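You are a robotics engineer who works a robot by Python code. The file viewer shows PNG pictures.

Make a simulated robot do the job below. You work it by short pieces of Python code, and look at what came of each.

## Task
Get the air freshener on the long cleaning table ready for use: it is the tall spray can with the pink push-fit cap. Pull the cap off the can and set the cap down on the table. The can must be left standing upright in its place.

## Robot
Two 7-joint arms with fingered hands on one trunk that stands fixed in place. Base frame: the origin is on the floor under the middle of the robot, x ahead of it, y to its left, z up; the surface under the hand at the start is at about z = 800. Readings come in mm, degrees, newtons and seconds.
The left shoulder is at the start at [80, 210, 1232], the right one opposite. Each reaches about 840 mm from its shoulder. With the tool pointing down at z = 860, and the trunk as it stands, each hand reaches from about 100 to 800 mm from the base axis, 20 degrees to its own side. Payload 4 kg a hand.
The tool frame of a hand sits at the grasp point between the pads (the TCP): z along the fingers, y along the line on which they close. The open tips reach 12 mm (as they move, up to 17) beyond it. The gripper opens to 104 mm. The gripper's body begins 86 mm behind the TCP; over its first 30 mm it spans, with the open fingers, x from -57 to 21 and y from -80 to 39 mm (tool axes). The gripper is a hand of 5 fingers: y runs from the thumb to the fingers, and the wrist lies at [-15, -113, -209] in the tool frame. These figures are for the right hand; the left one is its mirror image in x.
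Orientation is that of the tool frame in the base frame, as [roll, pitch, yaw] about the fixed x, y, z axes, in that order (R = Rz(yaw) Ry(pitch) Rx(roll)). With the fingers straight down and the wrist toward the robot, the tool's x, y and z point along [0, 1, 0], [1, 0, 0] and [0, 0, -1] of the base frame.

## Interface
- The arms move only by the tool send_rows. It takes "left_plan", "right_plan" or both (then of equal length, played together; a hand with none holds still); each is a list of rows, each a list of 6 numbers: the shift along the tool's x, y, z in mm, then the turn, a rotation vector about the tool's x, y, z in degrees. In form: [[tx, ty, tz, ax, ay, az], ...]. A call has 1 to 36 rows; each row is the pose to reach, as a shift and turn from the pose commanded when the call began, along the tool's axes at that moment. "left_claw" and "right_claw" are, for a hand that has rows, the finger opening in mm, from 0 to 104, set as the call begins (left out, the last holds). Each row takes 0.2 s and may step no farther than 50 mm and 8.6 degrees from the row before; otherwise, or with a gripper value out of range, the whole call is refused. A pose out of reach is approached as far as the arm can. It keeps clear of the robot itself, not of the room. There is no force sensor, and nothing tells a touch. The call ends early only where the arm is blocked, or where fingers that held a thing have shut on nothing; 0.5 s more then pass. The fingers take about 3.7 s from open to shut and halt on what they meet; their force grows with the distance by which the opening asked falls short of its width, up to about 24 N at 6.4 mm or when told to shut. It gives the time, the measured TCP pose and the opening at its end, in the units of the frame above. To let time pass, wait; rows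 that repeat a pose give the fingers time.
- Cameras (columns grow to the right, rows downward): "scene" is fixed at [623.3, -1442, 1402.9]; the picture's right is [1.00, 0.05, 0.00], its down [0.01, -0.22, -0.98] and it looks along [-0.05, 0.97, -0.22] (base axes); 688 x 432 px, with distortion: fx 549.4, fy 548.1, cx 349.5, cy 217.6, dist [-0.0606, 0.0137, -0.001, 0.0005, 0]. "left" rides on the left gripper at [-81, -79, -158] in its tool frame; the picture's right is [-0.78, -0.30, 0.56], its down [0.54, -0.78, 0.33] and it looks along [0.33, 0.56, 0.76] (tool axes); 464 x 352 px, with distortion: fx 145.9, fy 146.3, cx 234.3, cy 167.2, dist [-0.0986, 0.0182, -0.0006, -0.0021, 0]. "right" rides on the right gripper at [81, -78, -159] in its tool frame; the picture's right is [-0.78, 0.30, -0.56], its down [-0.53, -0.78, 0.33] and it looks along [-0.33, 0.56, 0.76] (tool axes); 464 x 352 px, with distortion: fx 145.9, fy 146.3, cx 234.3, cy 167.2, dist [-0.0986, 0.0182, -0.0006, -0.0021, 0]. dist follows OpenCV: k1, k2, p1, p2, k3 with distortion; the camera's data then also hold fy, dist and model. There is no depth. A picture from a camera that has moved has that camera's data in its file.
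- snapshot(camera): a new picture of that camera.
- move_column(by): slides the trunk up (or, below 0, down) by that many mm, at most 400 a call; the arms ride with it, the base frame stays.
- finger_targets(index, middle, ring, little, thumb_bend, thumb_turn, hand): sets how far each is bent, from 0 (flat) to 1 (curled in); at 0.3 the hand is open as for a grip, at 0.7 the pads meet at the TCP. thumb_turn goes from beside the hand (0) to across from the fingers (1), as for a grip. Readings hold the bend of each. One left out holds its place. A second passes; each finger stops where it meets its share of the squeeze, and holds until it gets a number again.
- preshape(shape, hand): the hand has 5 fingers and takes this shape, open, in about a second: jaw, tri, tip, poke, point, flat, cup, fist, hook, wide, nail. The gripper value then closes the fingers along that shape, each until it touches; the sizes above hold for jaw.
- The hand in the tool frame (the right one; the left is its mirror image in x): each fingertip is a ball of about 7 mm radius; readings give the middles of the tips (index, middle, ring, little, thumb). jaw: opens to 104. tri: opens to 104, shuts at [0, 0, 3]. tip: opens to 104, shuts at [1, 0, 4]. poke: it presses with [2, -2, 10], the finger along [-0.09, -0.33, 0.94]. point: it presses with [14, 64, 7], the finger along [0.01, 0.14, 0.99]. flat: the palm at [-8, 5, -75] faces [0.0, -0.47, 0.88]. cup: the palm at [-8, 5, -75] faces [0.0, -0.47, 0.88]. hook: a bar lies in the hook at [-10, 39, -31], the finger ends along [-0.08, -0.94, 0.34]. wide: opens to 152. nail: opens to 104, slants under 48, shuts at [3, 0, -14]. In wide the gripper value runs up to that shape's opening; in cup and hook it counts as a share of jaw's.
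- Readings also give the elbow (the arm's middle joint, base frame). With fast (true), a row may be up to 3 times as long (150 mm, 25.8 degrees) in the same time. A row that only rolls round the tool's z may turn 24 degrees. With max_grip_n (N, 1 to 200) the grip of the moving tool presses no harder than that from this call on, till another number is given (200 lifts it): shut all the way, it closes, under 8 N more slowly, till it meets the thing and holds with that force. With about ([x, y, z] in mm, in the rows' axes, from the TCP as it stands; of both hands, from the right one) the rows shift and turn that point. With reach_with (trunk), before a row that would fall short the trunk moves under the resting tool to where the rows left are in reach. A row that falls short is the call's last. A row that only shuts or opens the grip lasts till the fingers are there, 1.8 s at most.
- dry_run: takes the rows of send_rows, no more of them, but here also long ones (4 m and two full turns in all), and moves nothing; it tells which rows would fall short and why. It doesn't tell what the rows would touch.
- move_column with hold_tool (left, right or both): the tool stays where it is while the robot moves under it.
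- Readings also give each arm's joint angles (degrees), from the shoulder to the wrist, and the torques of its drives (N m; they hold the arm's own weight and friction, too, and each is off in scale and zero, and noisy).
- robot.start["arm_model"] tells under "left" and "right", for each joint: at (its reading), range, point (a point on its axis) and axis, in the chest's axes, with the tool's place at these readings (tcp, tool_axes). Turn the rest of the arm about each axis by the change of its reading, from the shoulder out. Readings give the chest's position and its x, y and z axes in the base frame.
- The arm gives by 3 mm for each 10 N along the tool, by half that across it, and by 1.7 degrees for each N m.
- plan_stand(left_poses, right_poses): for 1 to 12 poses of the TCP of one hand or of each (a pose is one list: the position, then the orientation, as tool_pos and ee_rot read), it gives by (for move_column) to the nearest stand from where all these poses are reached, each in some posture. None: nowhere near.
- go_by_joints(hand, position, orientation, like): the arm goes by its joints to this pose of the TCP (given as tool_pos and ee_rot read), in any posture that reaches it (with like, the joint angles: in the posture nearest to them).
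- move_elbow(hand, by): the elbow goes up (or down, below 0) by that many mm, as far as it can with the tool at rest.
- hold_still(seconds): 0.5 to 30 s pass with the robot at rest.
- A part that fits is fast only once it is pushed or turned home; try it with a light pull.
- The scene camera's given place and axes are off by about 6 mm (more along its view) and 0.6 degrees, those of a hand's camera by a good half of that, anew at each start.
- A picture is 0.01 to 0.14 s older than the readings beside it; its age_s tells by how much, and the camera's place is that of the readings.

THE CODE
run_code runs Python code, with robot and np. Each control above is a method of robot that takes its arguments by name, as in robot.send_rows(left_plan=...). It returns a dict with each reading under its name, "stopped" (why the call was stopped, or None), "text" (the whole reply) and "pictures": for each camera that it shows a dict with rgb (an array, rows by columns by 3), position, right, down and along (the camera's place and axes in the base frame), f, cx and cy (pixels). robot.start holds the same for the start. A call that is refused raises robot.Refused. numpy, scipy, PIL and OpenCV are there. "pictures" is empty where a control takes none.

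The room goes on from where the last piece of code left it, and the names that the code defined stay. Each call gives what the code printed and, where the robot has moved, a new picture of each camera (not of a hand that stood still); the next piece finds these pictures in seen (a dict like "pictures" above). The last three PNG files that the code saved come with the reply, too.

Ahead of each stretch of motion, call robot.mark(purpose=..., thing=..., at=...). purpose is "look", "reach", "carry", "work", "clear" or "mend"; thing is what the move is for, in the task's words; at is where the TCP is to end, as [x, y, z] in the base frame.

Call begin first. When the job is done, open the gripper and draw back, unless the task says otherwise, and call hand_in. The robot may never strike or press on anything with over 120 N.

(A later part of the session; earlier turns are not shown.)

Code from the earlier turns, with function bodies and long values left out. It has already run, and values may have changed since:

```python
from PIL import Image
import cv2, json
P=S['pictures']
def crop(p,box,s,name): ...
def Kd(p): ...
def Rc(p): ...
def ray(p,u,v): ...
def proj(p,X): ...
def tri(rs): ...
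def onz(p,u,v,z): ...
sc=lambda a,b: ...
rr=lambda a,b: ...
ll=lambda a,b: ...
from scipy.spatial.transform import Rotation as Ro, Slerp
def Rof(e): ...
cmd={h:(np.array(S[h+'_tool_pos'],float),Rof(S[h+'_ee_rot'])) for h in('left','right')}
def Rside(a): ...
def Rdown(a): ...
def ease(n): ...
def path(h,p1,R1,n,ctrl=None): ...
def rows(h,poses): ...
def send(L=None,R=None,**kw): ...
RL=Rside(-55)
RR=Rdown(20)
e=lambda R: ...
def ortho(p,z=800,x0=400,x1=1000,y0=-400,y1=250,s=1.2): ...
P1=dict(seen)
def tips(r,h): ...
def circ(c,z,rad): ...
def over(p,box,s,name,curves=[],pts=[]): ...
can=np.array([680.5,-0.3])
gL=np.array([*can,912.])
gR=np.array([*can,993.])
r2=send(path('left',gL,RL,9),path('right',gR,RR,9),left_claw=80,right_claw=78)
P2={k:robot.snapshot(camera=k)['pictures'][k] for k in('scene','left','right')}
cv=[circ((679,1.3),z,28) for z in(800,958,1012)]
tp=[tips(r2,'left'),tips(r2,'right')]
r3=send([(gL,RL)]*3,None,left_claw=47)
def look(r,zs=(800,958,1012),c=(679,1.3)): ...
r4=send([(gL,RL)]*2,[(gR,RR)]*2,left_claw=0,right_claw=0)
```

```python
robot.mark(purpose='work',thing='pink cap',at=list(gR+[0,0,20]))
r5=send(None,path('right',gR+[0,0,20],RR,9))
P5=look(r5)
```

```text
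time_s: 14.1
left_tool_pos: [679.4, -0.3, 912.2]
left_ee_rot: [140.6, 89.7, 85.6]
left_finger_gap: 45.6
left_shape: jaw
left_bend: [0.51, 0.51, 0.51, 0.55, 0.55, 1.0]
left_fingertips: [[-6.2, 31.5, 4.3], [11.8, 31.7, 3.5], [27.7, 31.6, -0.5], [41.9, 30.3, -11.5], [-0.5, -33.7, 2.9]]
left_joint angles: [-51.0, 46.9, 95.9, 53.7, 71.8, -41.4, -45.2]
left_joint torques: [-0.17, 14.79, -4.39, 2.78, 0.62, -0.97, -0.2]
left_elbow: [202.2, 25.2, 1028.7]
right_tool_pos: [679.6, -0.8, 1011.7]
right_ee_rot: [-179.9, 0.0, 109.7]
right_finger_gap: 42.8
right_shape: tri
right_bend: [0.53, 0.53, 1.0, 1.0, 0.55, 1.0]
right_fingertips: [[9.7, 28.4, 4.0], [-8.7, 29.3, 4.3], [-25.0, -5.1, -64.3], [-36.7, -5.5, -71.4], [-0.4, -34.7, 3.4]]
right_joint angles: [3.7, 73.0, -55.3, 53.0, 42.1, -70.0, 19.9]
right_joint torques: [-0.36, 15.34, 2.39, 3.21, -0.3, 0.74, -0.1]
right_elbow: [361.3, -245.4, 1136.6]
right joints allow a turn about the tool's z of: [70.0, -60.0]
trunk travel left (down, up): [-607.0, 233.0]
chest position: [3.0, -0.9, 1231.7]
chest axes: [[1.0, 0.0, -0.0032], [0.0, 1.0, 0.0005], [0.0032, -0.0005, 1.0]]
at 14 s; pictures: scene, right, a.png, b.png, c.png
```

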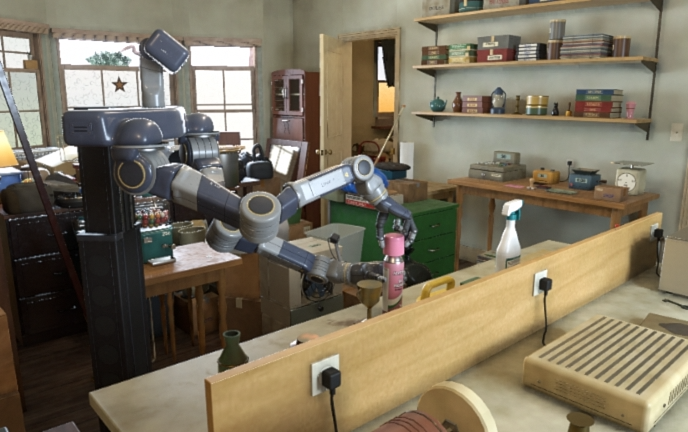

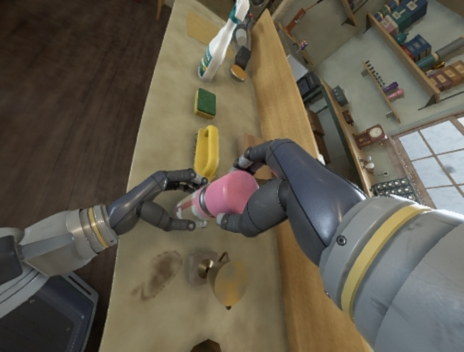

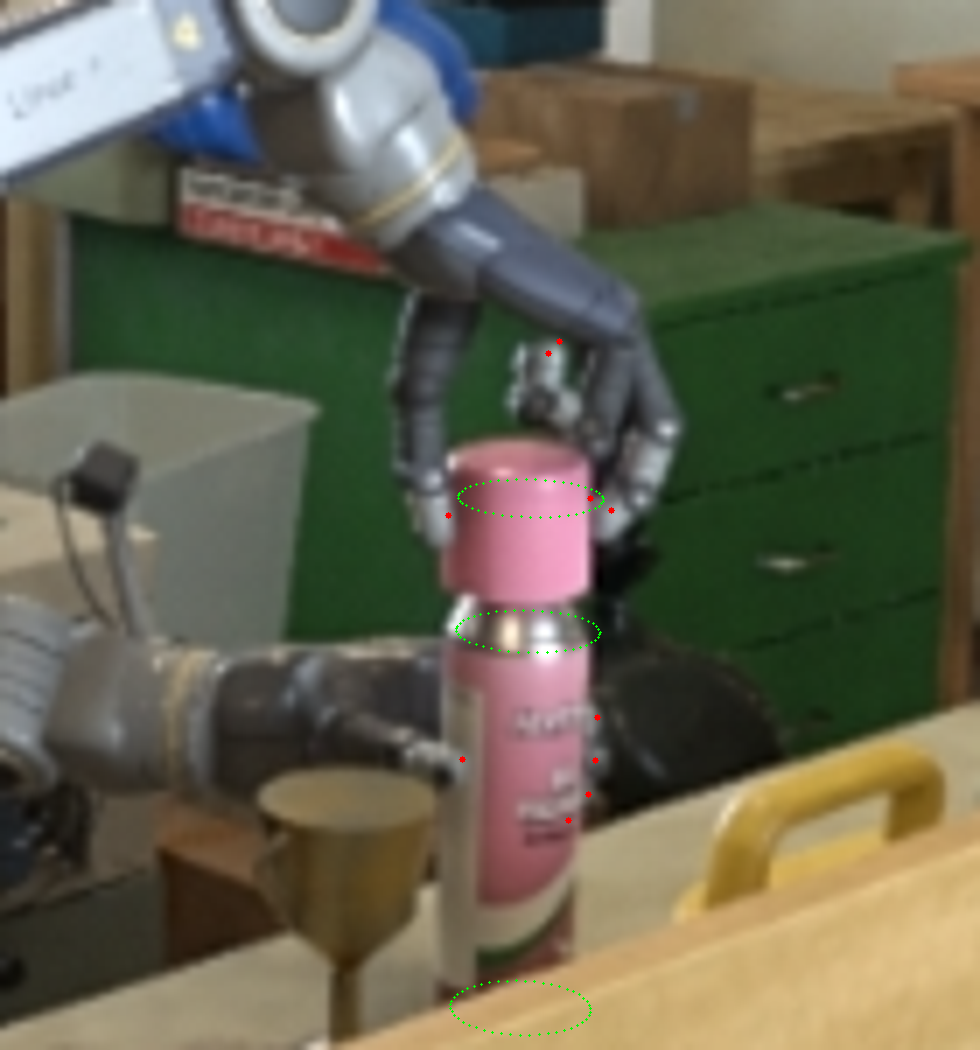

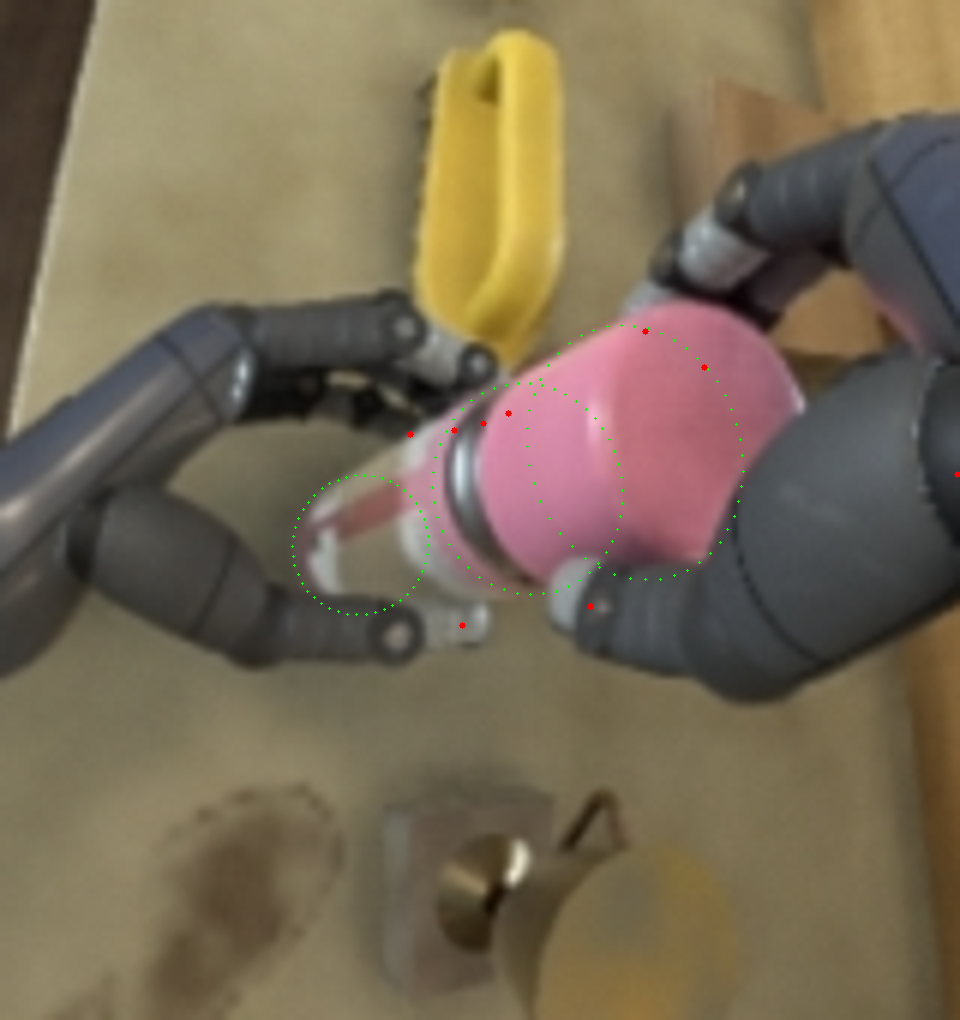

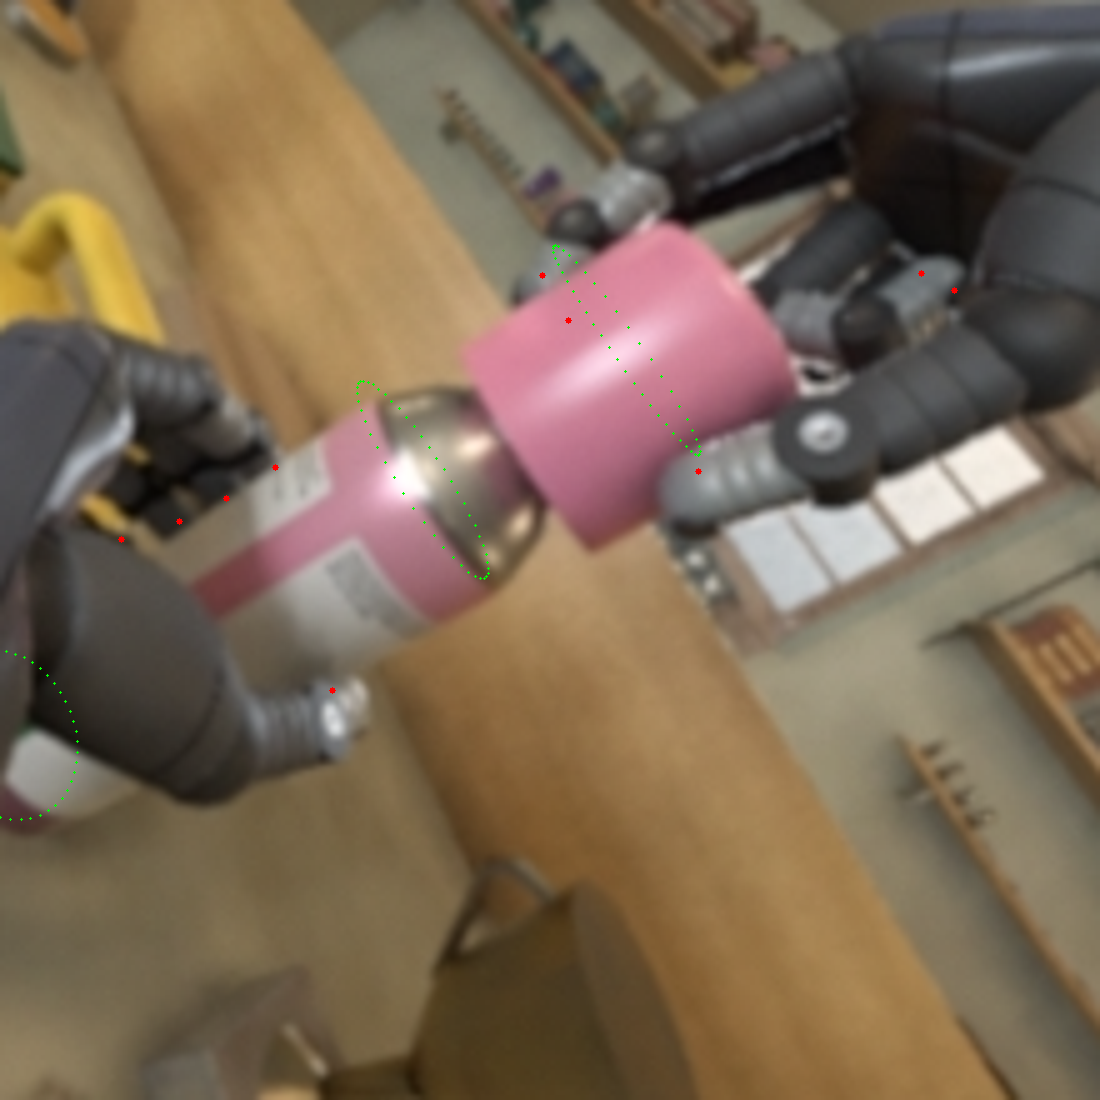

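```python
spot=np.array([625,-272.]); RP=Rdown(8)
def polypath(h,pts,R1,n,rad=45,rs=(0.15,0.85)):
    p0,R0=cmd[h]; pts=[p0]+[np.array(p,float) for p in pts]; d=[pts[0]]
    rads=rad if hasattr(rad,'__len__') else [rad]*(len(pts)-2)
    for a,b,c,q in zip(pts[:-2],pts[1:-1],pts[2:],rads):
        u=b+(a-b)/np.linalg.norm(a-b)*q; v=b+(c-b)/np.linalg.norm(c-b)*q
        d+=[(1-t)**2*u+2*t*(1-t)*b+t*t*v for t in np.linspace(0,1,20)]
    d=np.array(d+[pts[-1]]); s=np.r_[0,np.cumsum(np.linalg.norm(np.diff(d,axis=0),axis=1))]; s/=s[-1]
    sl=Slerp([0,1],Ro.concatenate([R0,R1]))
    return [(np.array([np.interp(t,s,d[:,i]) for i in range(3)]),sl(float(np.clip((t-rs[0])/(rs[1]-rs[0]),0,1)))) for t in ease(n)]
pp=polypath('right',[[*can,1080],[*spot,1040],[*spot,855]],RP,26,rad=[28,80])
d=robot.dry_run(right_plan=rows('right',pp)); print(d['text'])
if d['text'].startswith('every row'):
    robot.mark(purpose='carry',thing='pink cap',at=[*spot,834])
    r6=send(None,pp)
    P6={k:robot.snapshot(camera=k)['pictures'][k] for k in('scene','left','right')}
    t=np.array(r6['right_tool_pos'])
    cv=[circ(t,z,28) for z in(800,t[2]-34,t[2]+20)]; tp=[tips(r6,'left'),tips(r6,'right')]
    over(P6['scene'],(280,170,460,340),6,'a.png',cv,tp)
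    over(P6['right'],(125,120,285,290),6,'b.png',cv,tp)
    over(P6['left'],(180,130,400,352),5,'c.png',cv,tp)
```

```text
every row is in reach
right fingertips at the last pose, as now bent (base frame): [[651.0, -258.0, 850.0], [654.0, -276.0, 850.0], [623.0, -296.0, 919.0], [623.0, -308.0, 925.0], [590.0, -276.0, 851.0]]
time_s: 20.1
left_tool_pos: [677.9, -0.1, 912.4]
left_ee_rot: [152.2, 89.7, 97.0]
left_finger_gap: 45.7
left_shape: jaw
left_bend: [0.51, 0.51, 0.51, 0.55, 0.55, 1.0]
left_fingertips: [[-6.2, 31.5, 4.3], [11.8, 31.7, 3.5], [27.7, 31.6, -0.5], [41.9, 30.3, -11.5], [-0.6, -32.9, 3.3]]
left_joint angles: [-50.9, 46.9, 95.8, 53.6, 71.7, -41.4, -45.1]
left_joint torques: [0.62, 14.57, -4.42, 2.82, 0.65, -0.67, -0.29]
left_elbow: [206.6, 24.7, 1026.8]
right_tool_pos: [626.6, -272.1, 853.7]
right_ee_rot: [-180.0, 0.1, 98.0]
right_finger_gap: 42.8
right_shape: tri
right_bend: [0.53, 0.53, 1.0, 1.0, 0.55, 1.0]
right_fingertips: [[9.7, 28.4, 4.0], [-8.7, 29.3, 4.3], [-25.0, -5.1, -64.3], [-36.7, -5.5, -71.4], [-0.4, -34.7, 3.4]]
right_joint angles: [42.7, 46.2, -57.8, 69.0, 36.4, -59.3, 2.1]
right_joint torques: [-0.05, 11.96, 2.4, 5.44, -0.03, 0.92, -0.1]
right_elbow: [221.0, -361.9, 1016.6]
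right joints allow a turn about the tool's z of: [120.0, -70.0]
trunk travel left (down, up): [-607.0, 233.0]
chest position: [2.5, -1.0, 1232.2]
chest axes: [[1.0, 0.0, -0.0026], [0.0, 1.0, 0.0012], [0.0026, -0.0012, 1.0]]
at 20 s; pictures: scene, right, a.png, b.png, c.png
```

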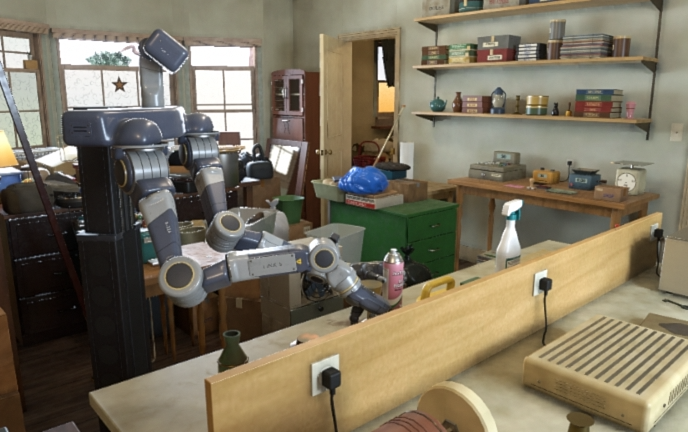

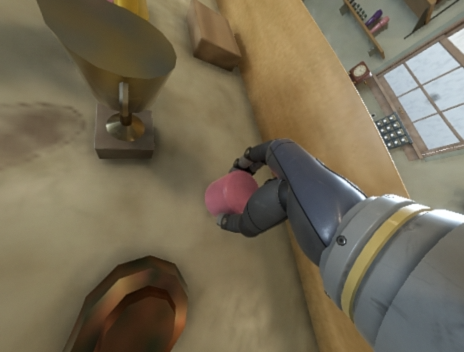

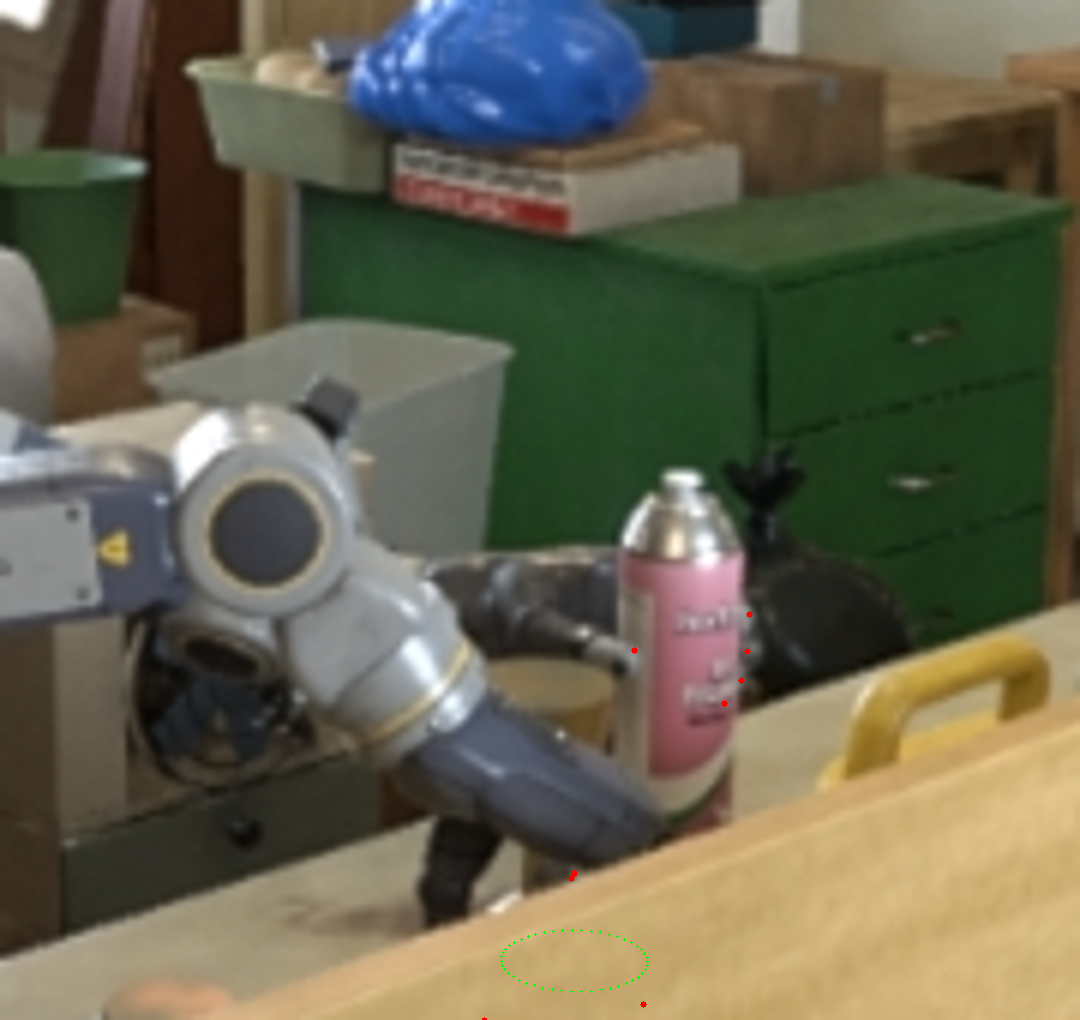

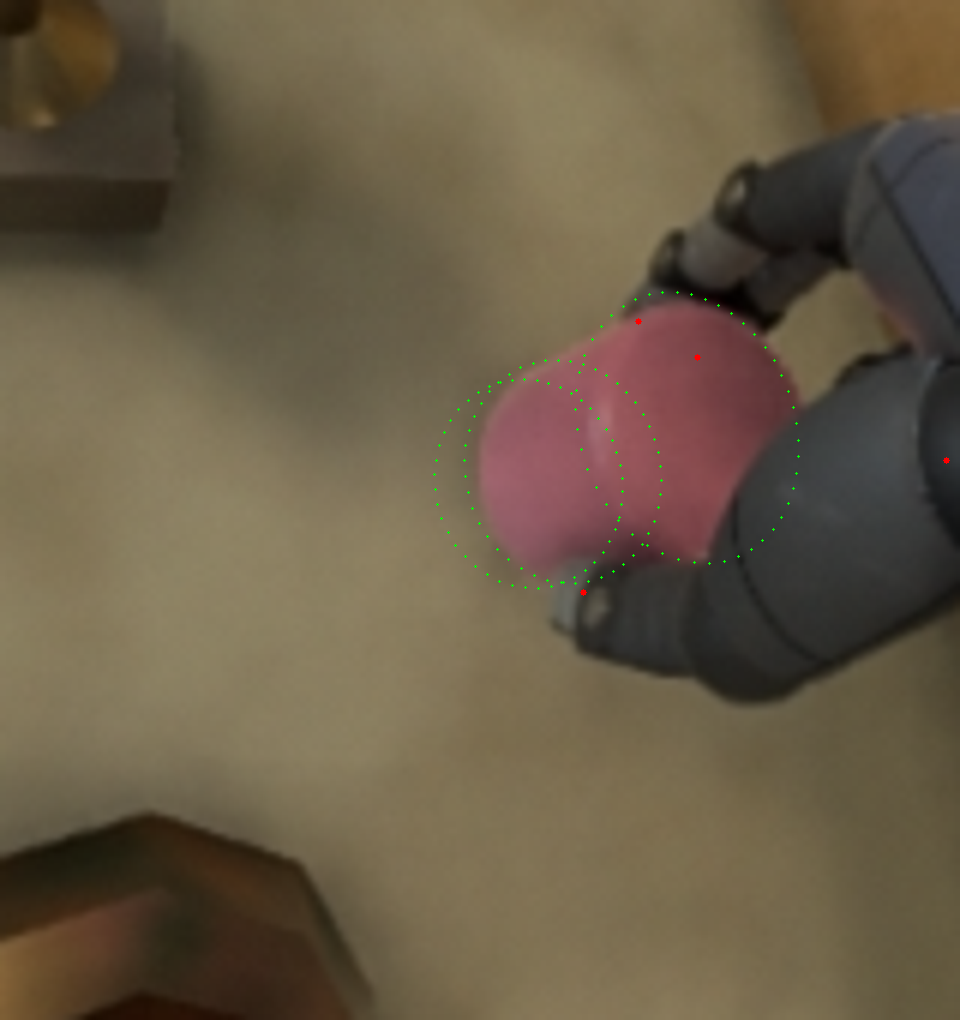

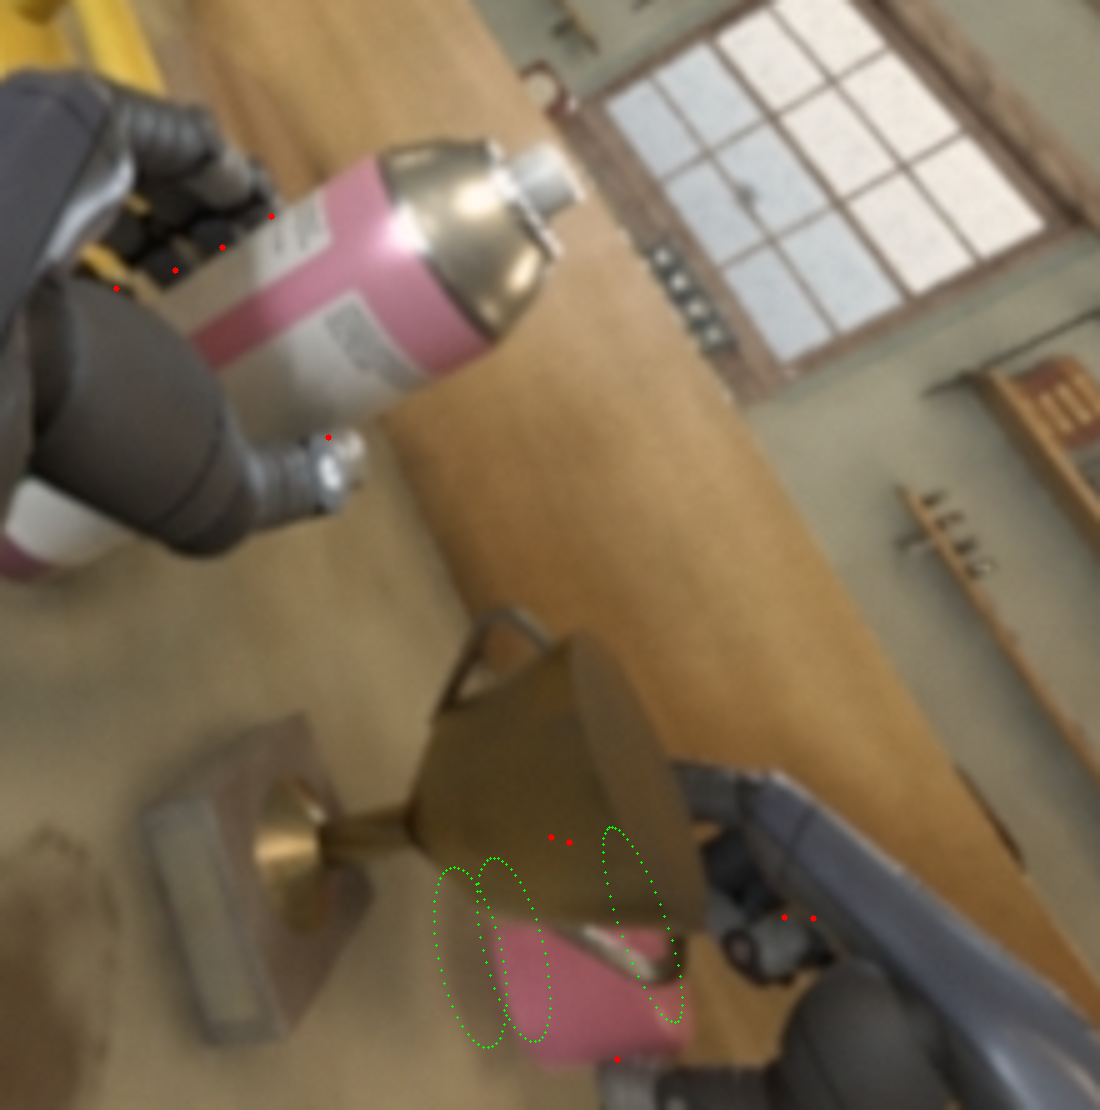

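```python
def patch(p,z,x0,x1,y0,y1):
    X,Y=np.meshgrid(np.arange(x0,x1,1.),np.arange(y0,y1,1.),indexing='ij')
    uv=proj(p,np.c_[X.ravel(),Y.ravel(),np.full(X.size,z)]).reshape(*X.shape,2).astype(np.float32)
    g=cv2.remap(p['rgb'].astype(np.float32).mean(2),uv[...,0],uv[...,1],cv2.INTER_CUBIC)
    return cv2.GaussianBlur(g,(0,0),1.5)-cv2.GaussianBlur(g,(0,0),8)
for nm,a,b in (('r2-r6',P2['right'],P6['right']),('r1-r6',P1['right'],P6['right']),('l1-r6',P1['left'],P6['right']),('l1-r1',P1['left'],P1['right']),('l1-l2',P1['left'],P2['left'])):
    o=[]
    for z in np.arange(788,813,1.):
        A=patch(a,z,535,600,-88,-25);B=patch(b,z,535,600,-88,-25); o.append((round(float(np.corrcoef(A.ravel(),B.ravel())[0,1]),3),z))
    print(nm,max(o))
print(robot.dry_run(right_plan=rows('right',[(np.array([*spot,830.]),RP)]))['text'])
```

```text
r2-r6 (0.102, np.float64(803.0))
r1-r6 (0.101, np.float64(803.0))
l1-r6 (0.096, np.float64(791.0))
l1-r1 (0.808, np.float64(800.0))
l1-l2 (0.056, np.float64(807.0))
every row is in reach
right fingertips at the last pose, as now bent (base frame): [[651.0, -258.0, 825.0], [654.0, -276.0, 825.0], [623.0, -296.0, 894.0], [624.0, -308.0, 900.0], [590.0, -276.0, 826.0]]
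at 20 s; pictures: scene
```

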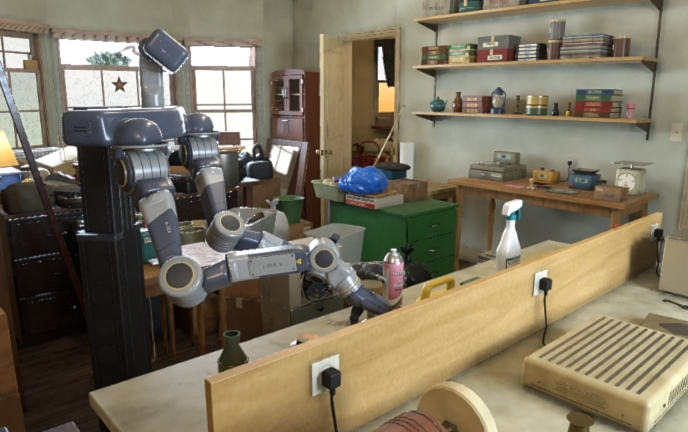

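```python
robot.mark(purpose='carry',thing='pink cap',at=[*spot,832])
r7=send(None,path('right',[*spot,831.8],RP,6))
P7={k:robot.snapshot(camera=k)['pictures'][k] for k in('left','right')}
t=np.array(r7['right_tool_pos'])
cv=[circ(t,z,28) for z in(800,)]; tp=[tips(r7,'left'),tips(r7,'right')]
over(P7['right'],(125,120,285,290),6,'b.png',cv,tp)
over(P7['left'],(180,130,400,352),5,'c.png',cv,tp)
```

```text
time_s: 21.8
left_tool_pos: [677.9, -0.1, 912.4]
left_ee_rot: [152.2, 89.7, 97.0]
left_finger_gap: 45.7
left_shape: jaw
left_bend: [0.51, 0.51, 0.51, 0.55, 0.55, 1.0]
left_fingertips: [[-6.2, 31.5, 4.3], [11.8, 31.7, 3.5], [27.7, 31.6, -0.5], [41.9, 30.3, -11.5], [-0.6, -32.9, 3.3]]
left_joint angles: [-50.9, 46.9, 95.8, 53.6, 71.7, -41.4, -45.1]
left_joint torques: [0.29, 14.74, -4.59, 2.61, 0.66, -0.72, -0.27]
left_elbow: [206.6, 24.7, 1026.8]
right_tool_pos: [623.8, -270.8, 830.0]
right_ee_rot: [-180.0, 0.1, 98.1]
right_finger_gap: 42.7
right_shape: tri
right_bend: [0.53, 0.53, 1.0, 1.0, 0.55, 1.0]
right_fingertips: [[9.7, 28.4, 4.0], [-9.7, 28.6, 3.9], [-24.1, -3.9, -66.0], [-36.7, -5.5, -71.4], [-0.4, -34.7, 3.4]]
right_joint angles: [42.2, 44.3, -58.0, 66.4, 35.6, -55.9, 1.0]
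right_joint torques: [0.01, 11.34, 1.85, 5.56, -0.03, 0.9, -0.06]
right_elbow: [218.9, -359.8, 1009.5]
right joints allow a turn about the tool's z of: [110.0, -70.0]
trunk travel left (down, up): [-607.0, 233.0]
chest position: [2.5, -1.0, 1232.2]
chest axes: [[1.0, 0.0, -0.0026], [0.0, 1.0, 0.0012], [0.0026, -0.0012, 1.0]]
at 22 s; pictures: scene, right, b.png, c.png
```

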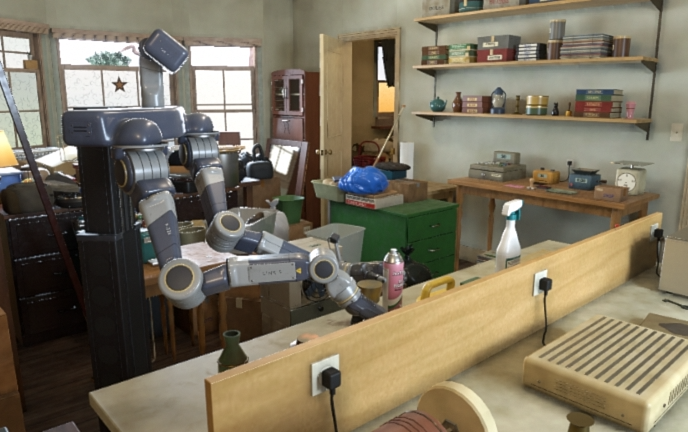

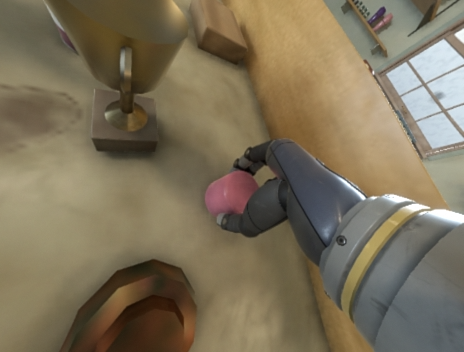

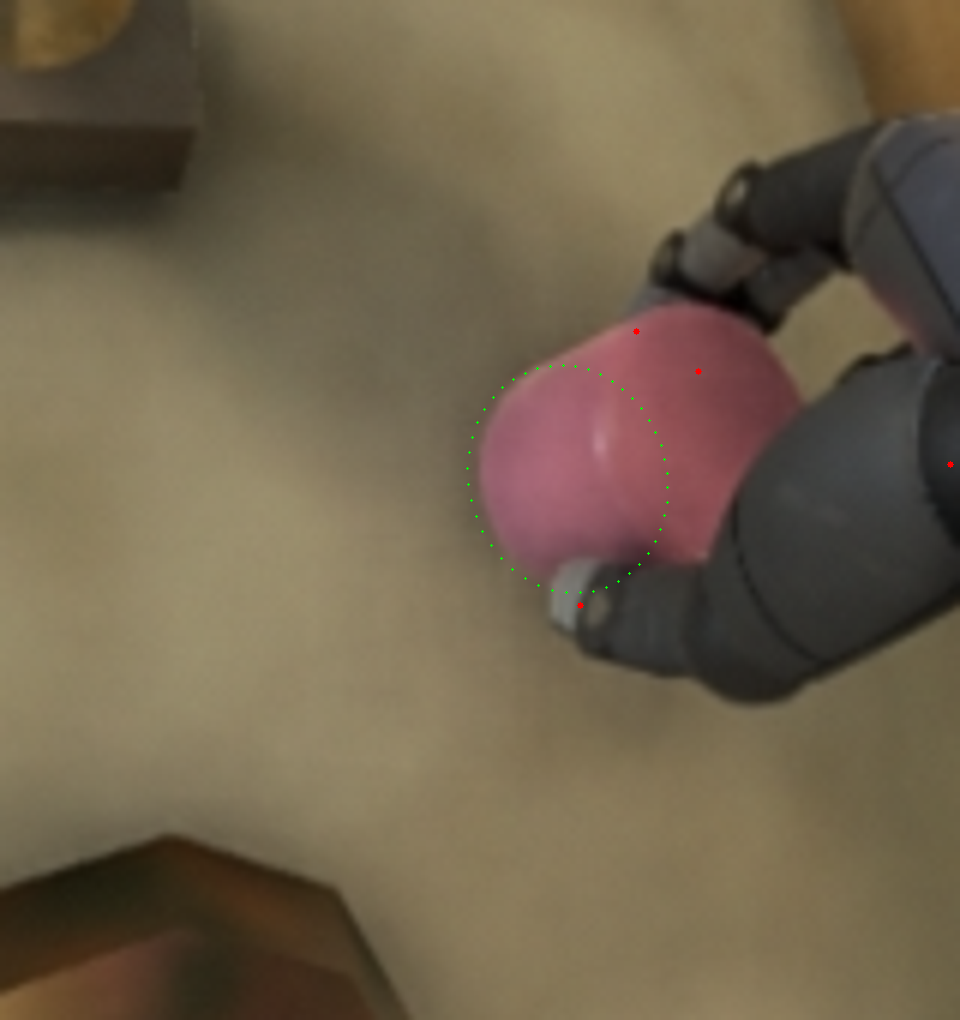

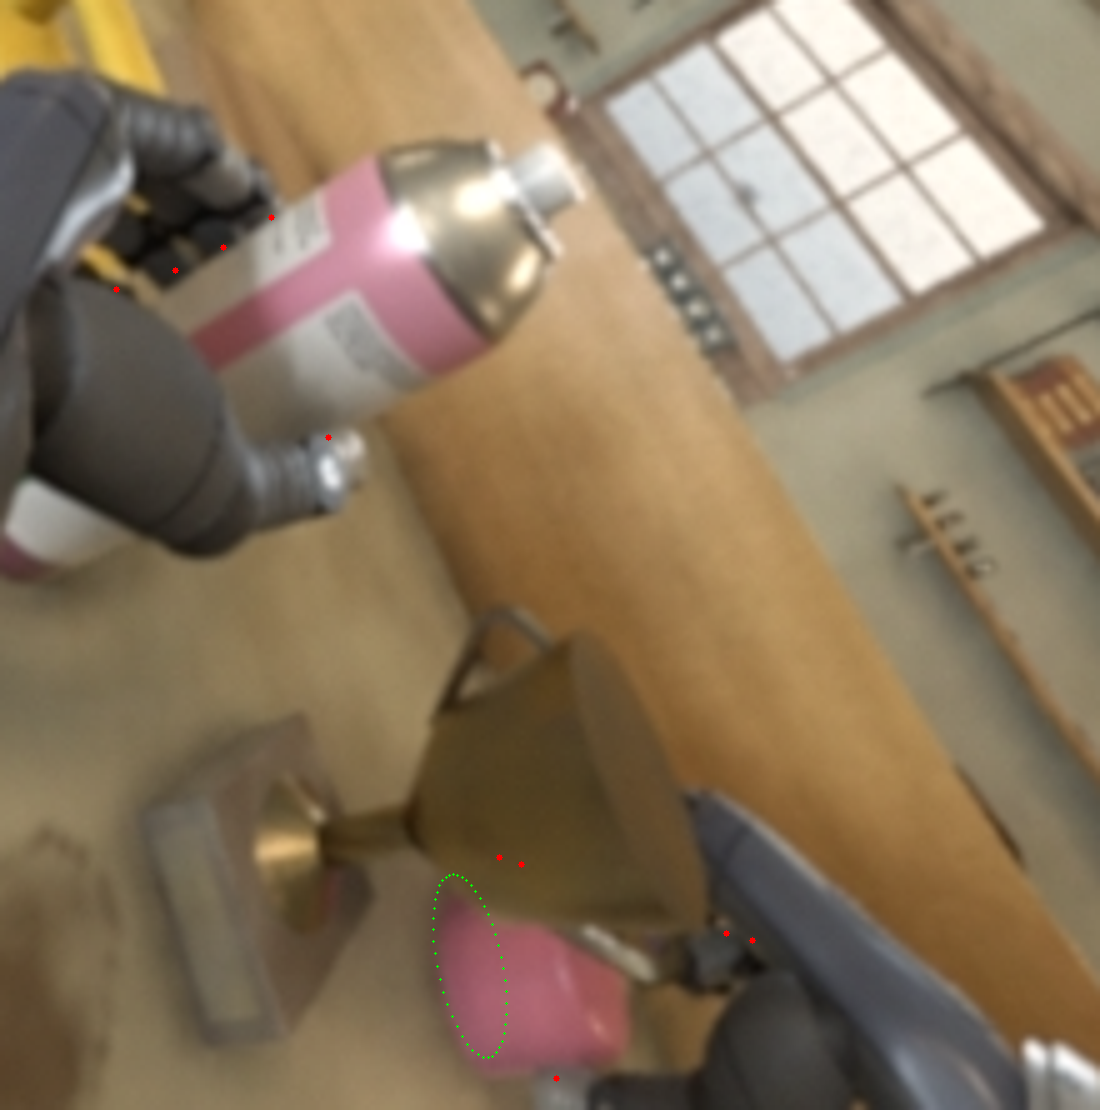

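```python
def patch2(p,z,x0,x1,y0,y1):
    X,Y=np.meshgrid(np.arange(x0,x1,1.),np.arange(y0,y1,1.),indexing='ij')
    uv=proj(p,np.c_[X.ravel(),Y.ravel(),np.full(X.size,z)]).reshape(*X.shape,2).astype(np.float32)
    return cv2.remap(p['rgb'],uv[...,0],uv[...,1],cv2.INTER_CUBIC)
ims=[patch2(p,800,520,660,-180,-10) for p in(P1['right'],P2['right'],P6['right'],P7['right'],P1['left'],P7['left'])]
ims=[cv2.resize(i,None,fx=3,fy=3,interpolation=cv2.INTER_CUBIC) for i in ims]
for i in ims: i[::60,::6]=255; i[::6,::60]=255
Image.fromarray(np.vstack([np.hstack(ims[:3]),np.hstack(ims[3:])])).save('a.png')
def ft(im):
    im=im.astype(np.float32); g=im[...,0]/(im[...,1]+1)-0.5*np.log(im.mean(2)+1)
    return cv2.GaussianBlur(g,(0,0),1.5)-cv2.GaussianBlur(g,(0,0),8)
for nm,a,b in (('r2-r6',P2['right'],P6['right']),('r2-r7',P2['right'],P7['right']),('r5-r7',P5['right'],P7['right']),('r1-r7',P1['right'],P7['right']),('l1-r7',P1['left'],P7['right'])):
    o=[]
    for z in np.arange(788,813,.5):
        A=ft(patch2(a,z,560,612,-80,-28));B=ft(patch2(b,z,560,612,-80,-28)); o.append((round(float(np.corrcoef(A.ravel(),B.ravel())[0,1]),3),float(z)))
    print(nm,max(o))
```

```text
r2-r6 (0.853, 802.5)
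r2-r7 (0.135, 788.0)
r5-r7 (0.142, 788.0)
r1-r7 (0.159, 788.0)
l1-r7 (0.182, 812.5)
at 22 s; pictures: a.png
```

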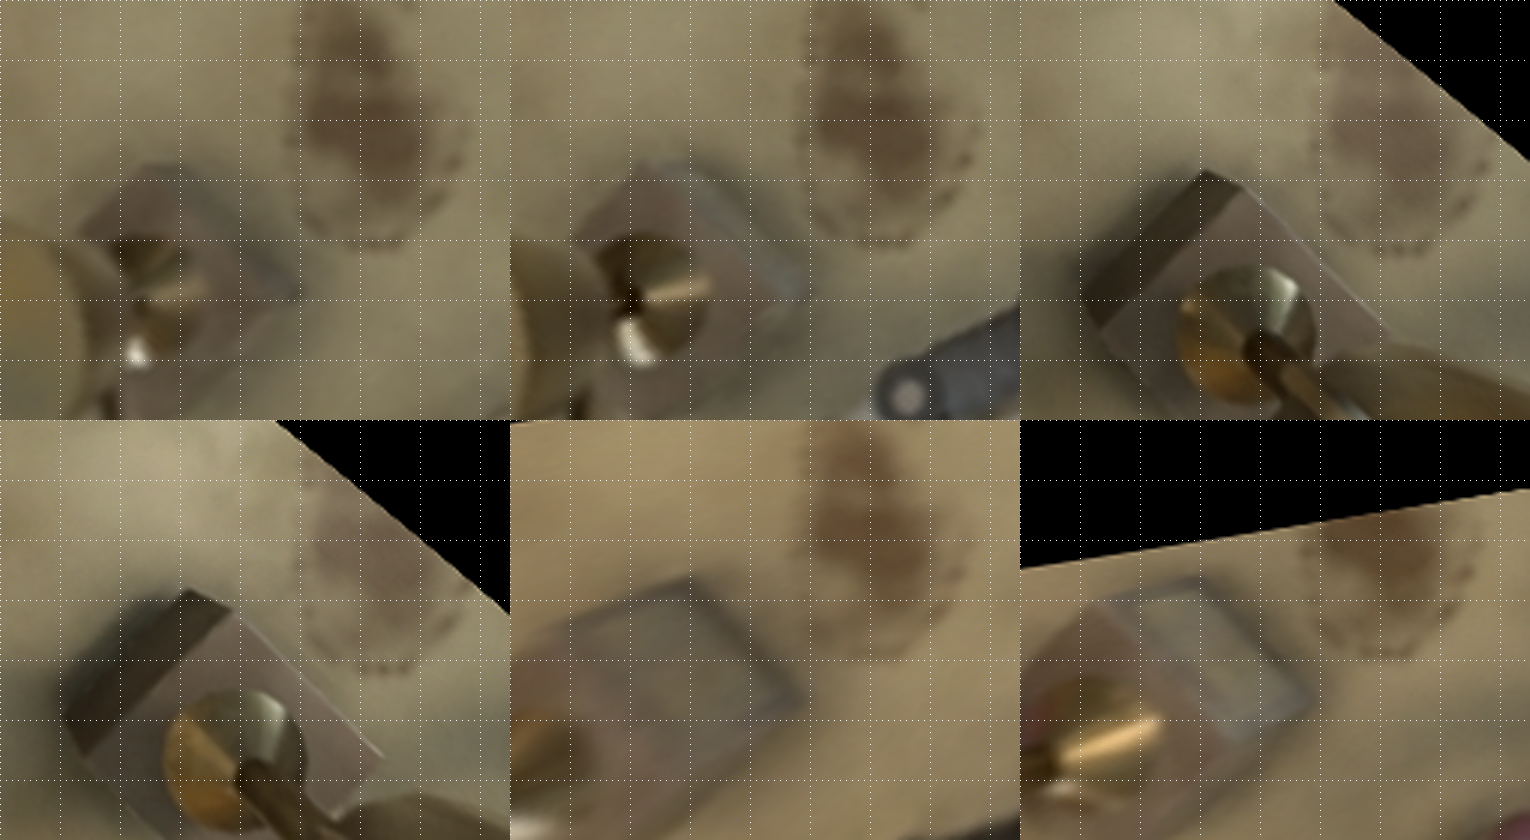

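```python
endL=gL-RL.apply([0,0,150])+np.array([0,0,30]); endR=np.array([585,-275,1030.])
robot.mark(purpose='clear',thing='pink cap and air freshener can',at=list(endR))
r8=send([cmd['left']],[cmd['right']],left_claw=82,right_claw=78)
```

```text
time_s: 23.3
left_tool_pos: [678.2, 0.1, 912.1]
left_ee_rot: [152.2, 89.7, 97.0]
left_finger_gap: 81.6
left_shape: jaw
left_bend: [0.38, 0.38, 0.39, 0.39, 0.39, 0.98]
left_fingertips: [[-6.1, 48.4, 3.8], [10.6, 48.2, 3.7], [27.1, 48.5, 0.8], [43.3, 48.9, -14.8], [0.5, -49.7, 2.5]]
left_joint angles: [-50.9, 46.9, 95.8, 53.5, 71.7, -41.4, -45.2]
left_joint torques: [-0.34, 15.39, -5.17, 2.64, 0.65, -1.2, -0.23]
left_elbow: [203.8, 26.3, 1032.7]
right_tool_pos: [624.2, -270.7, 830.3]
right_ee_rot: [-180.0, 0.1, 98.0]
right_finger_gap: 79.2
right_shape: tri
right_bend: [0.4, 0.4, 0.96, 0.97, 0.4, 0.99]
right_fingertips: [[8.9, 45.9, 3.8], [-9.2, 46.7, 3.6], [-25.4, -6.0, -57.6], [-37.4, -8.0, -63.1], [-0.7, -46.9, 3.0]]
right_joint angles: [42.2, 44.4, -58.0, 66.4, 35.6, -55.9, 1.1]
right_joint torques: [-0.27, 11.48, 2.51, 5.44, 0.03, 0.87, -0.04]
right_elbow: [218.9, -359.8, 1009.5]
left joints allow a turn about the tool's z of: [50.0, -140.0]
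right joints allow a turn about the tool's z of: [110.0, -70.0]
trunk travel left (down, up): [-607.0, 233.0]
chest position: [2.9, -0.8, 1232.2]
chest axes: [[1.0, 0.0, -0.0029], [0.0, 1.0, 0.0011], [0.0029, -0.0011, 1.0]]
at 23 s; pictures: scene, right, left
```

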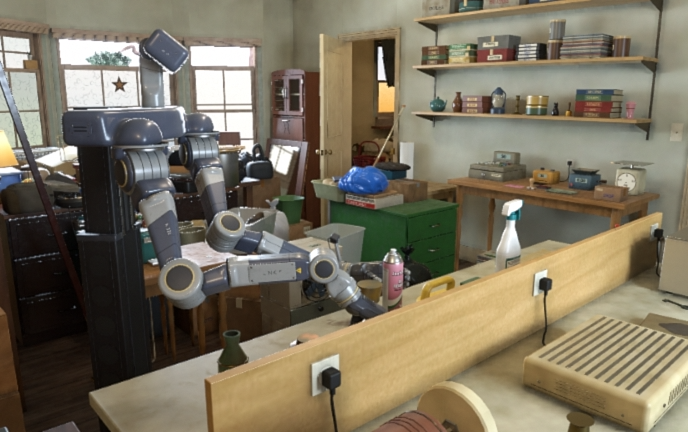

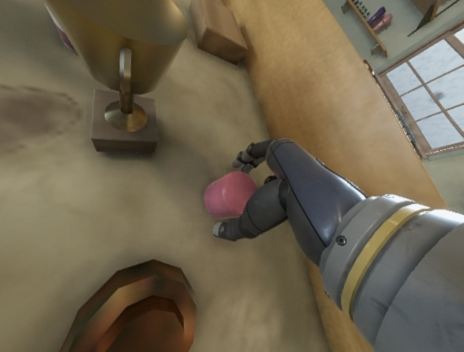

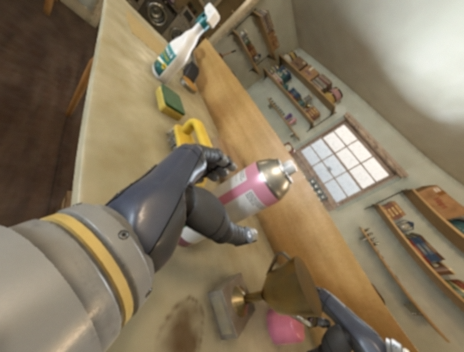

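```python
endL=gL-RL.apply([0,0,150])+np.array([0,0,30])
L=path('left',endL,RL,12,ctrl=[gL-RL.apply([0,0,90])]); Rr=path('right',endR,RP,12,ctrl=[[*spot,960]])
d=robot.dry_run(left_plan=rows('left',L),right_plan=rows('right',Rr)); print(d['text'])
if d['text'].startswith('every row'):
    robot.mark(purpose='clear',thing='pink cap and air freshener can',at=list(endR))
    r9=send(L,Rr)
    P9={k:robot.snapshot(camera=k)['pictures'][k] for k in('scene','left','right')}
    Image.fromarray(np.hstack([ortho(P['right'],x0=250,x1=950,y0=-500,y1=200,s=1),ortho(P9['right'],x0=250,x1=950,y0=-500,y1=200,s=1)])).save('b.png')
    Image.fromarray(cv2.resize(np.vstack([P['scene']['rgb'][190:380,200:540],P9['scene']['rgb'][190:380,200:540]]),None,fx=3,fy=3,interpolation=cv2.INTER_CUBIC)).save('a.png')
    crop(P9['left'],(180,120,380,330),5,'c.png')
```

```text
every row is in reach
left fingertips at the last pose, as now bent (base frame): [[634.0, 148.0, 948.0], [634.0, 148.0, 931.0], [633.0, 150.0, 915.0], [624.0, 164.0, 899.0], [554.0, 93.0, 942.0]]
right fingertips at the last pose, as now bent (base frame): [[628.0, -258.0, 1025.0], [631.0, -276.0, 1025.0], [581.0, -299.0, 1087.0], [581.0, -311.0, 1092.0], [538.0, -280.0, 1026.0]]
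time_s: 26.1
left_tool_pos: [593.0, 122.7, 942.8]
left_ee_rot: [168.7, 89.8, 113.8]
left_finger_gap: 81.6
left_shape: jaw
left_bend: [0.38, 0.38, 0.39, 0.39, 0.39, 0.98]
left_fingertips: [[-6.1, 48.4, 3.8], [10.6, 48.2, 3.7], [27.1, 48.5, 0.8], [43.3, 48.9, -14.8], [0.5, -49.7, 2.5]]
left_joint angles: [-61.8, 34.3, 104.3, 82.3, 66.0, -55.1, -17.9]
left_joint torques: [-0.3, 8.57, -4.09, 4.31, 1.08, -0.55, -0.27]
left_elbow: [143.6, 46.3, 988.0]
right_tool_pos: [583.5, -275.1, 1028.7]
right_ee_rot: [-180.0, 0.1, 98.0]
right_finger_gap: 79.1
right_shape: tri
right_bend: [0.4, 0.4, 0.95, 0.96, 0.4, 0.99]
right_fingertips: [[8.9, 45.9, 3.8], [-8.3, 46.0, 3.9], [-24.9, -6.9, -54.9], [-35.9, -7.5, -62.0], [-0.7, -46.9, 3.0]]
right_joint angles: [46.6, 60.0, -51.4, 88.6, 45.3, -85.4, 10.3]
right_joint torques: [0.16, 12.19, 2.44, 3.48, -0.08, 0.82, 0.01]
right_elbow: [240.7, -406.4, 1072.7]
left joints allow a turn about the tool's z of: [120.0, -200.0]
right joints allow a turn about the tool's z of: [70.0, -110.0]
trunk travel left (down, up): [-607.0, 233.0]
chest position: [2.5, -0.6, 1232.4]
chest axes: [[1.0, 0.0, -0.0026], [0.0, 1.0, 0.0009], [0.0026, -0.0009, 1.0]]
at 26 s; pictures: scene, right, left, b.png, a.png, c.png
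```

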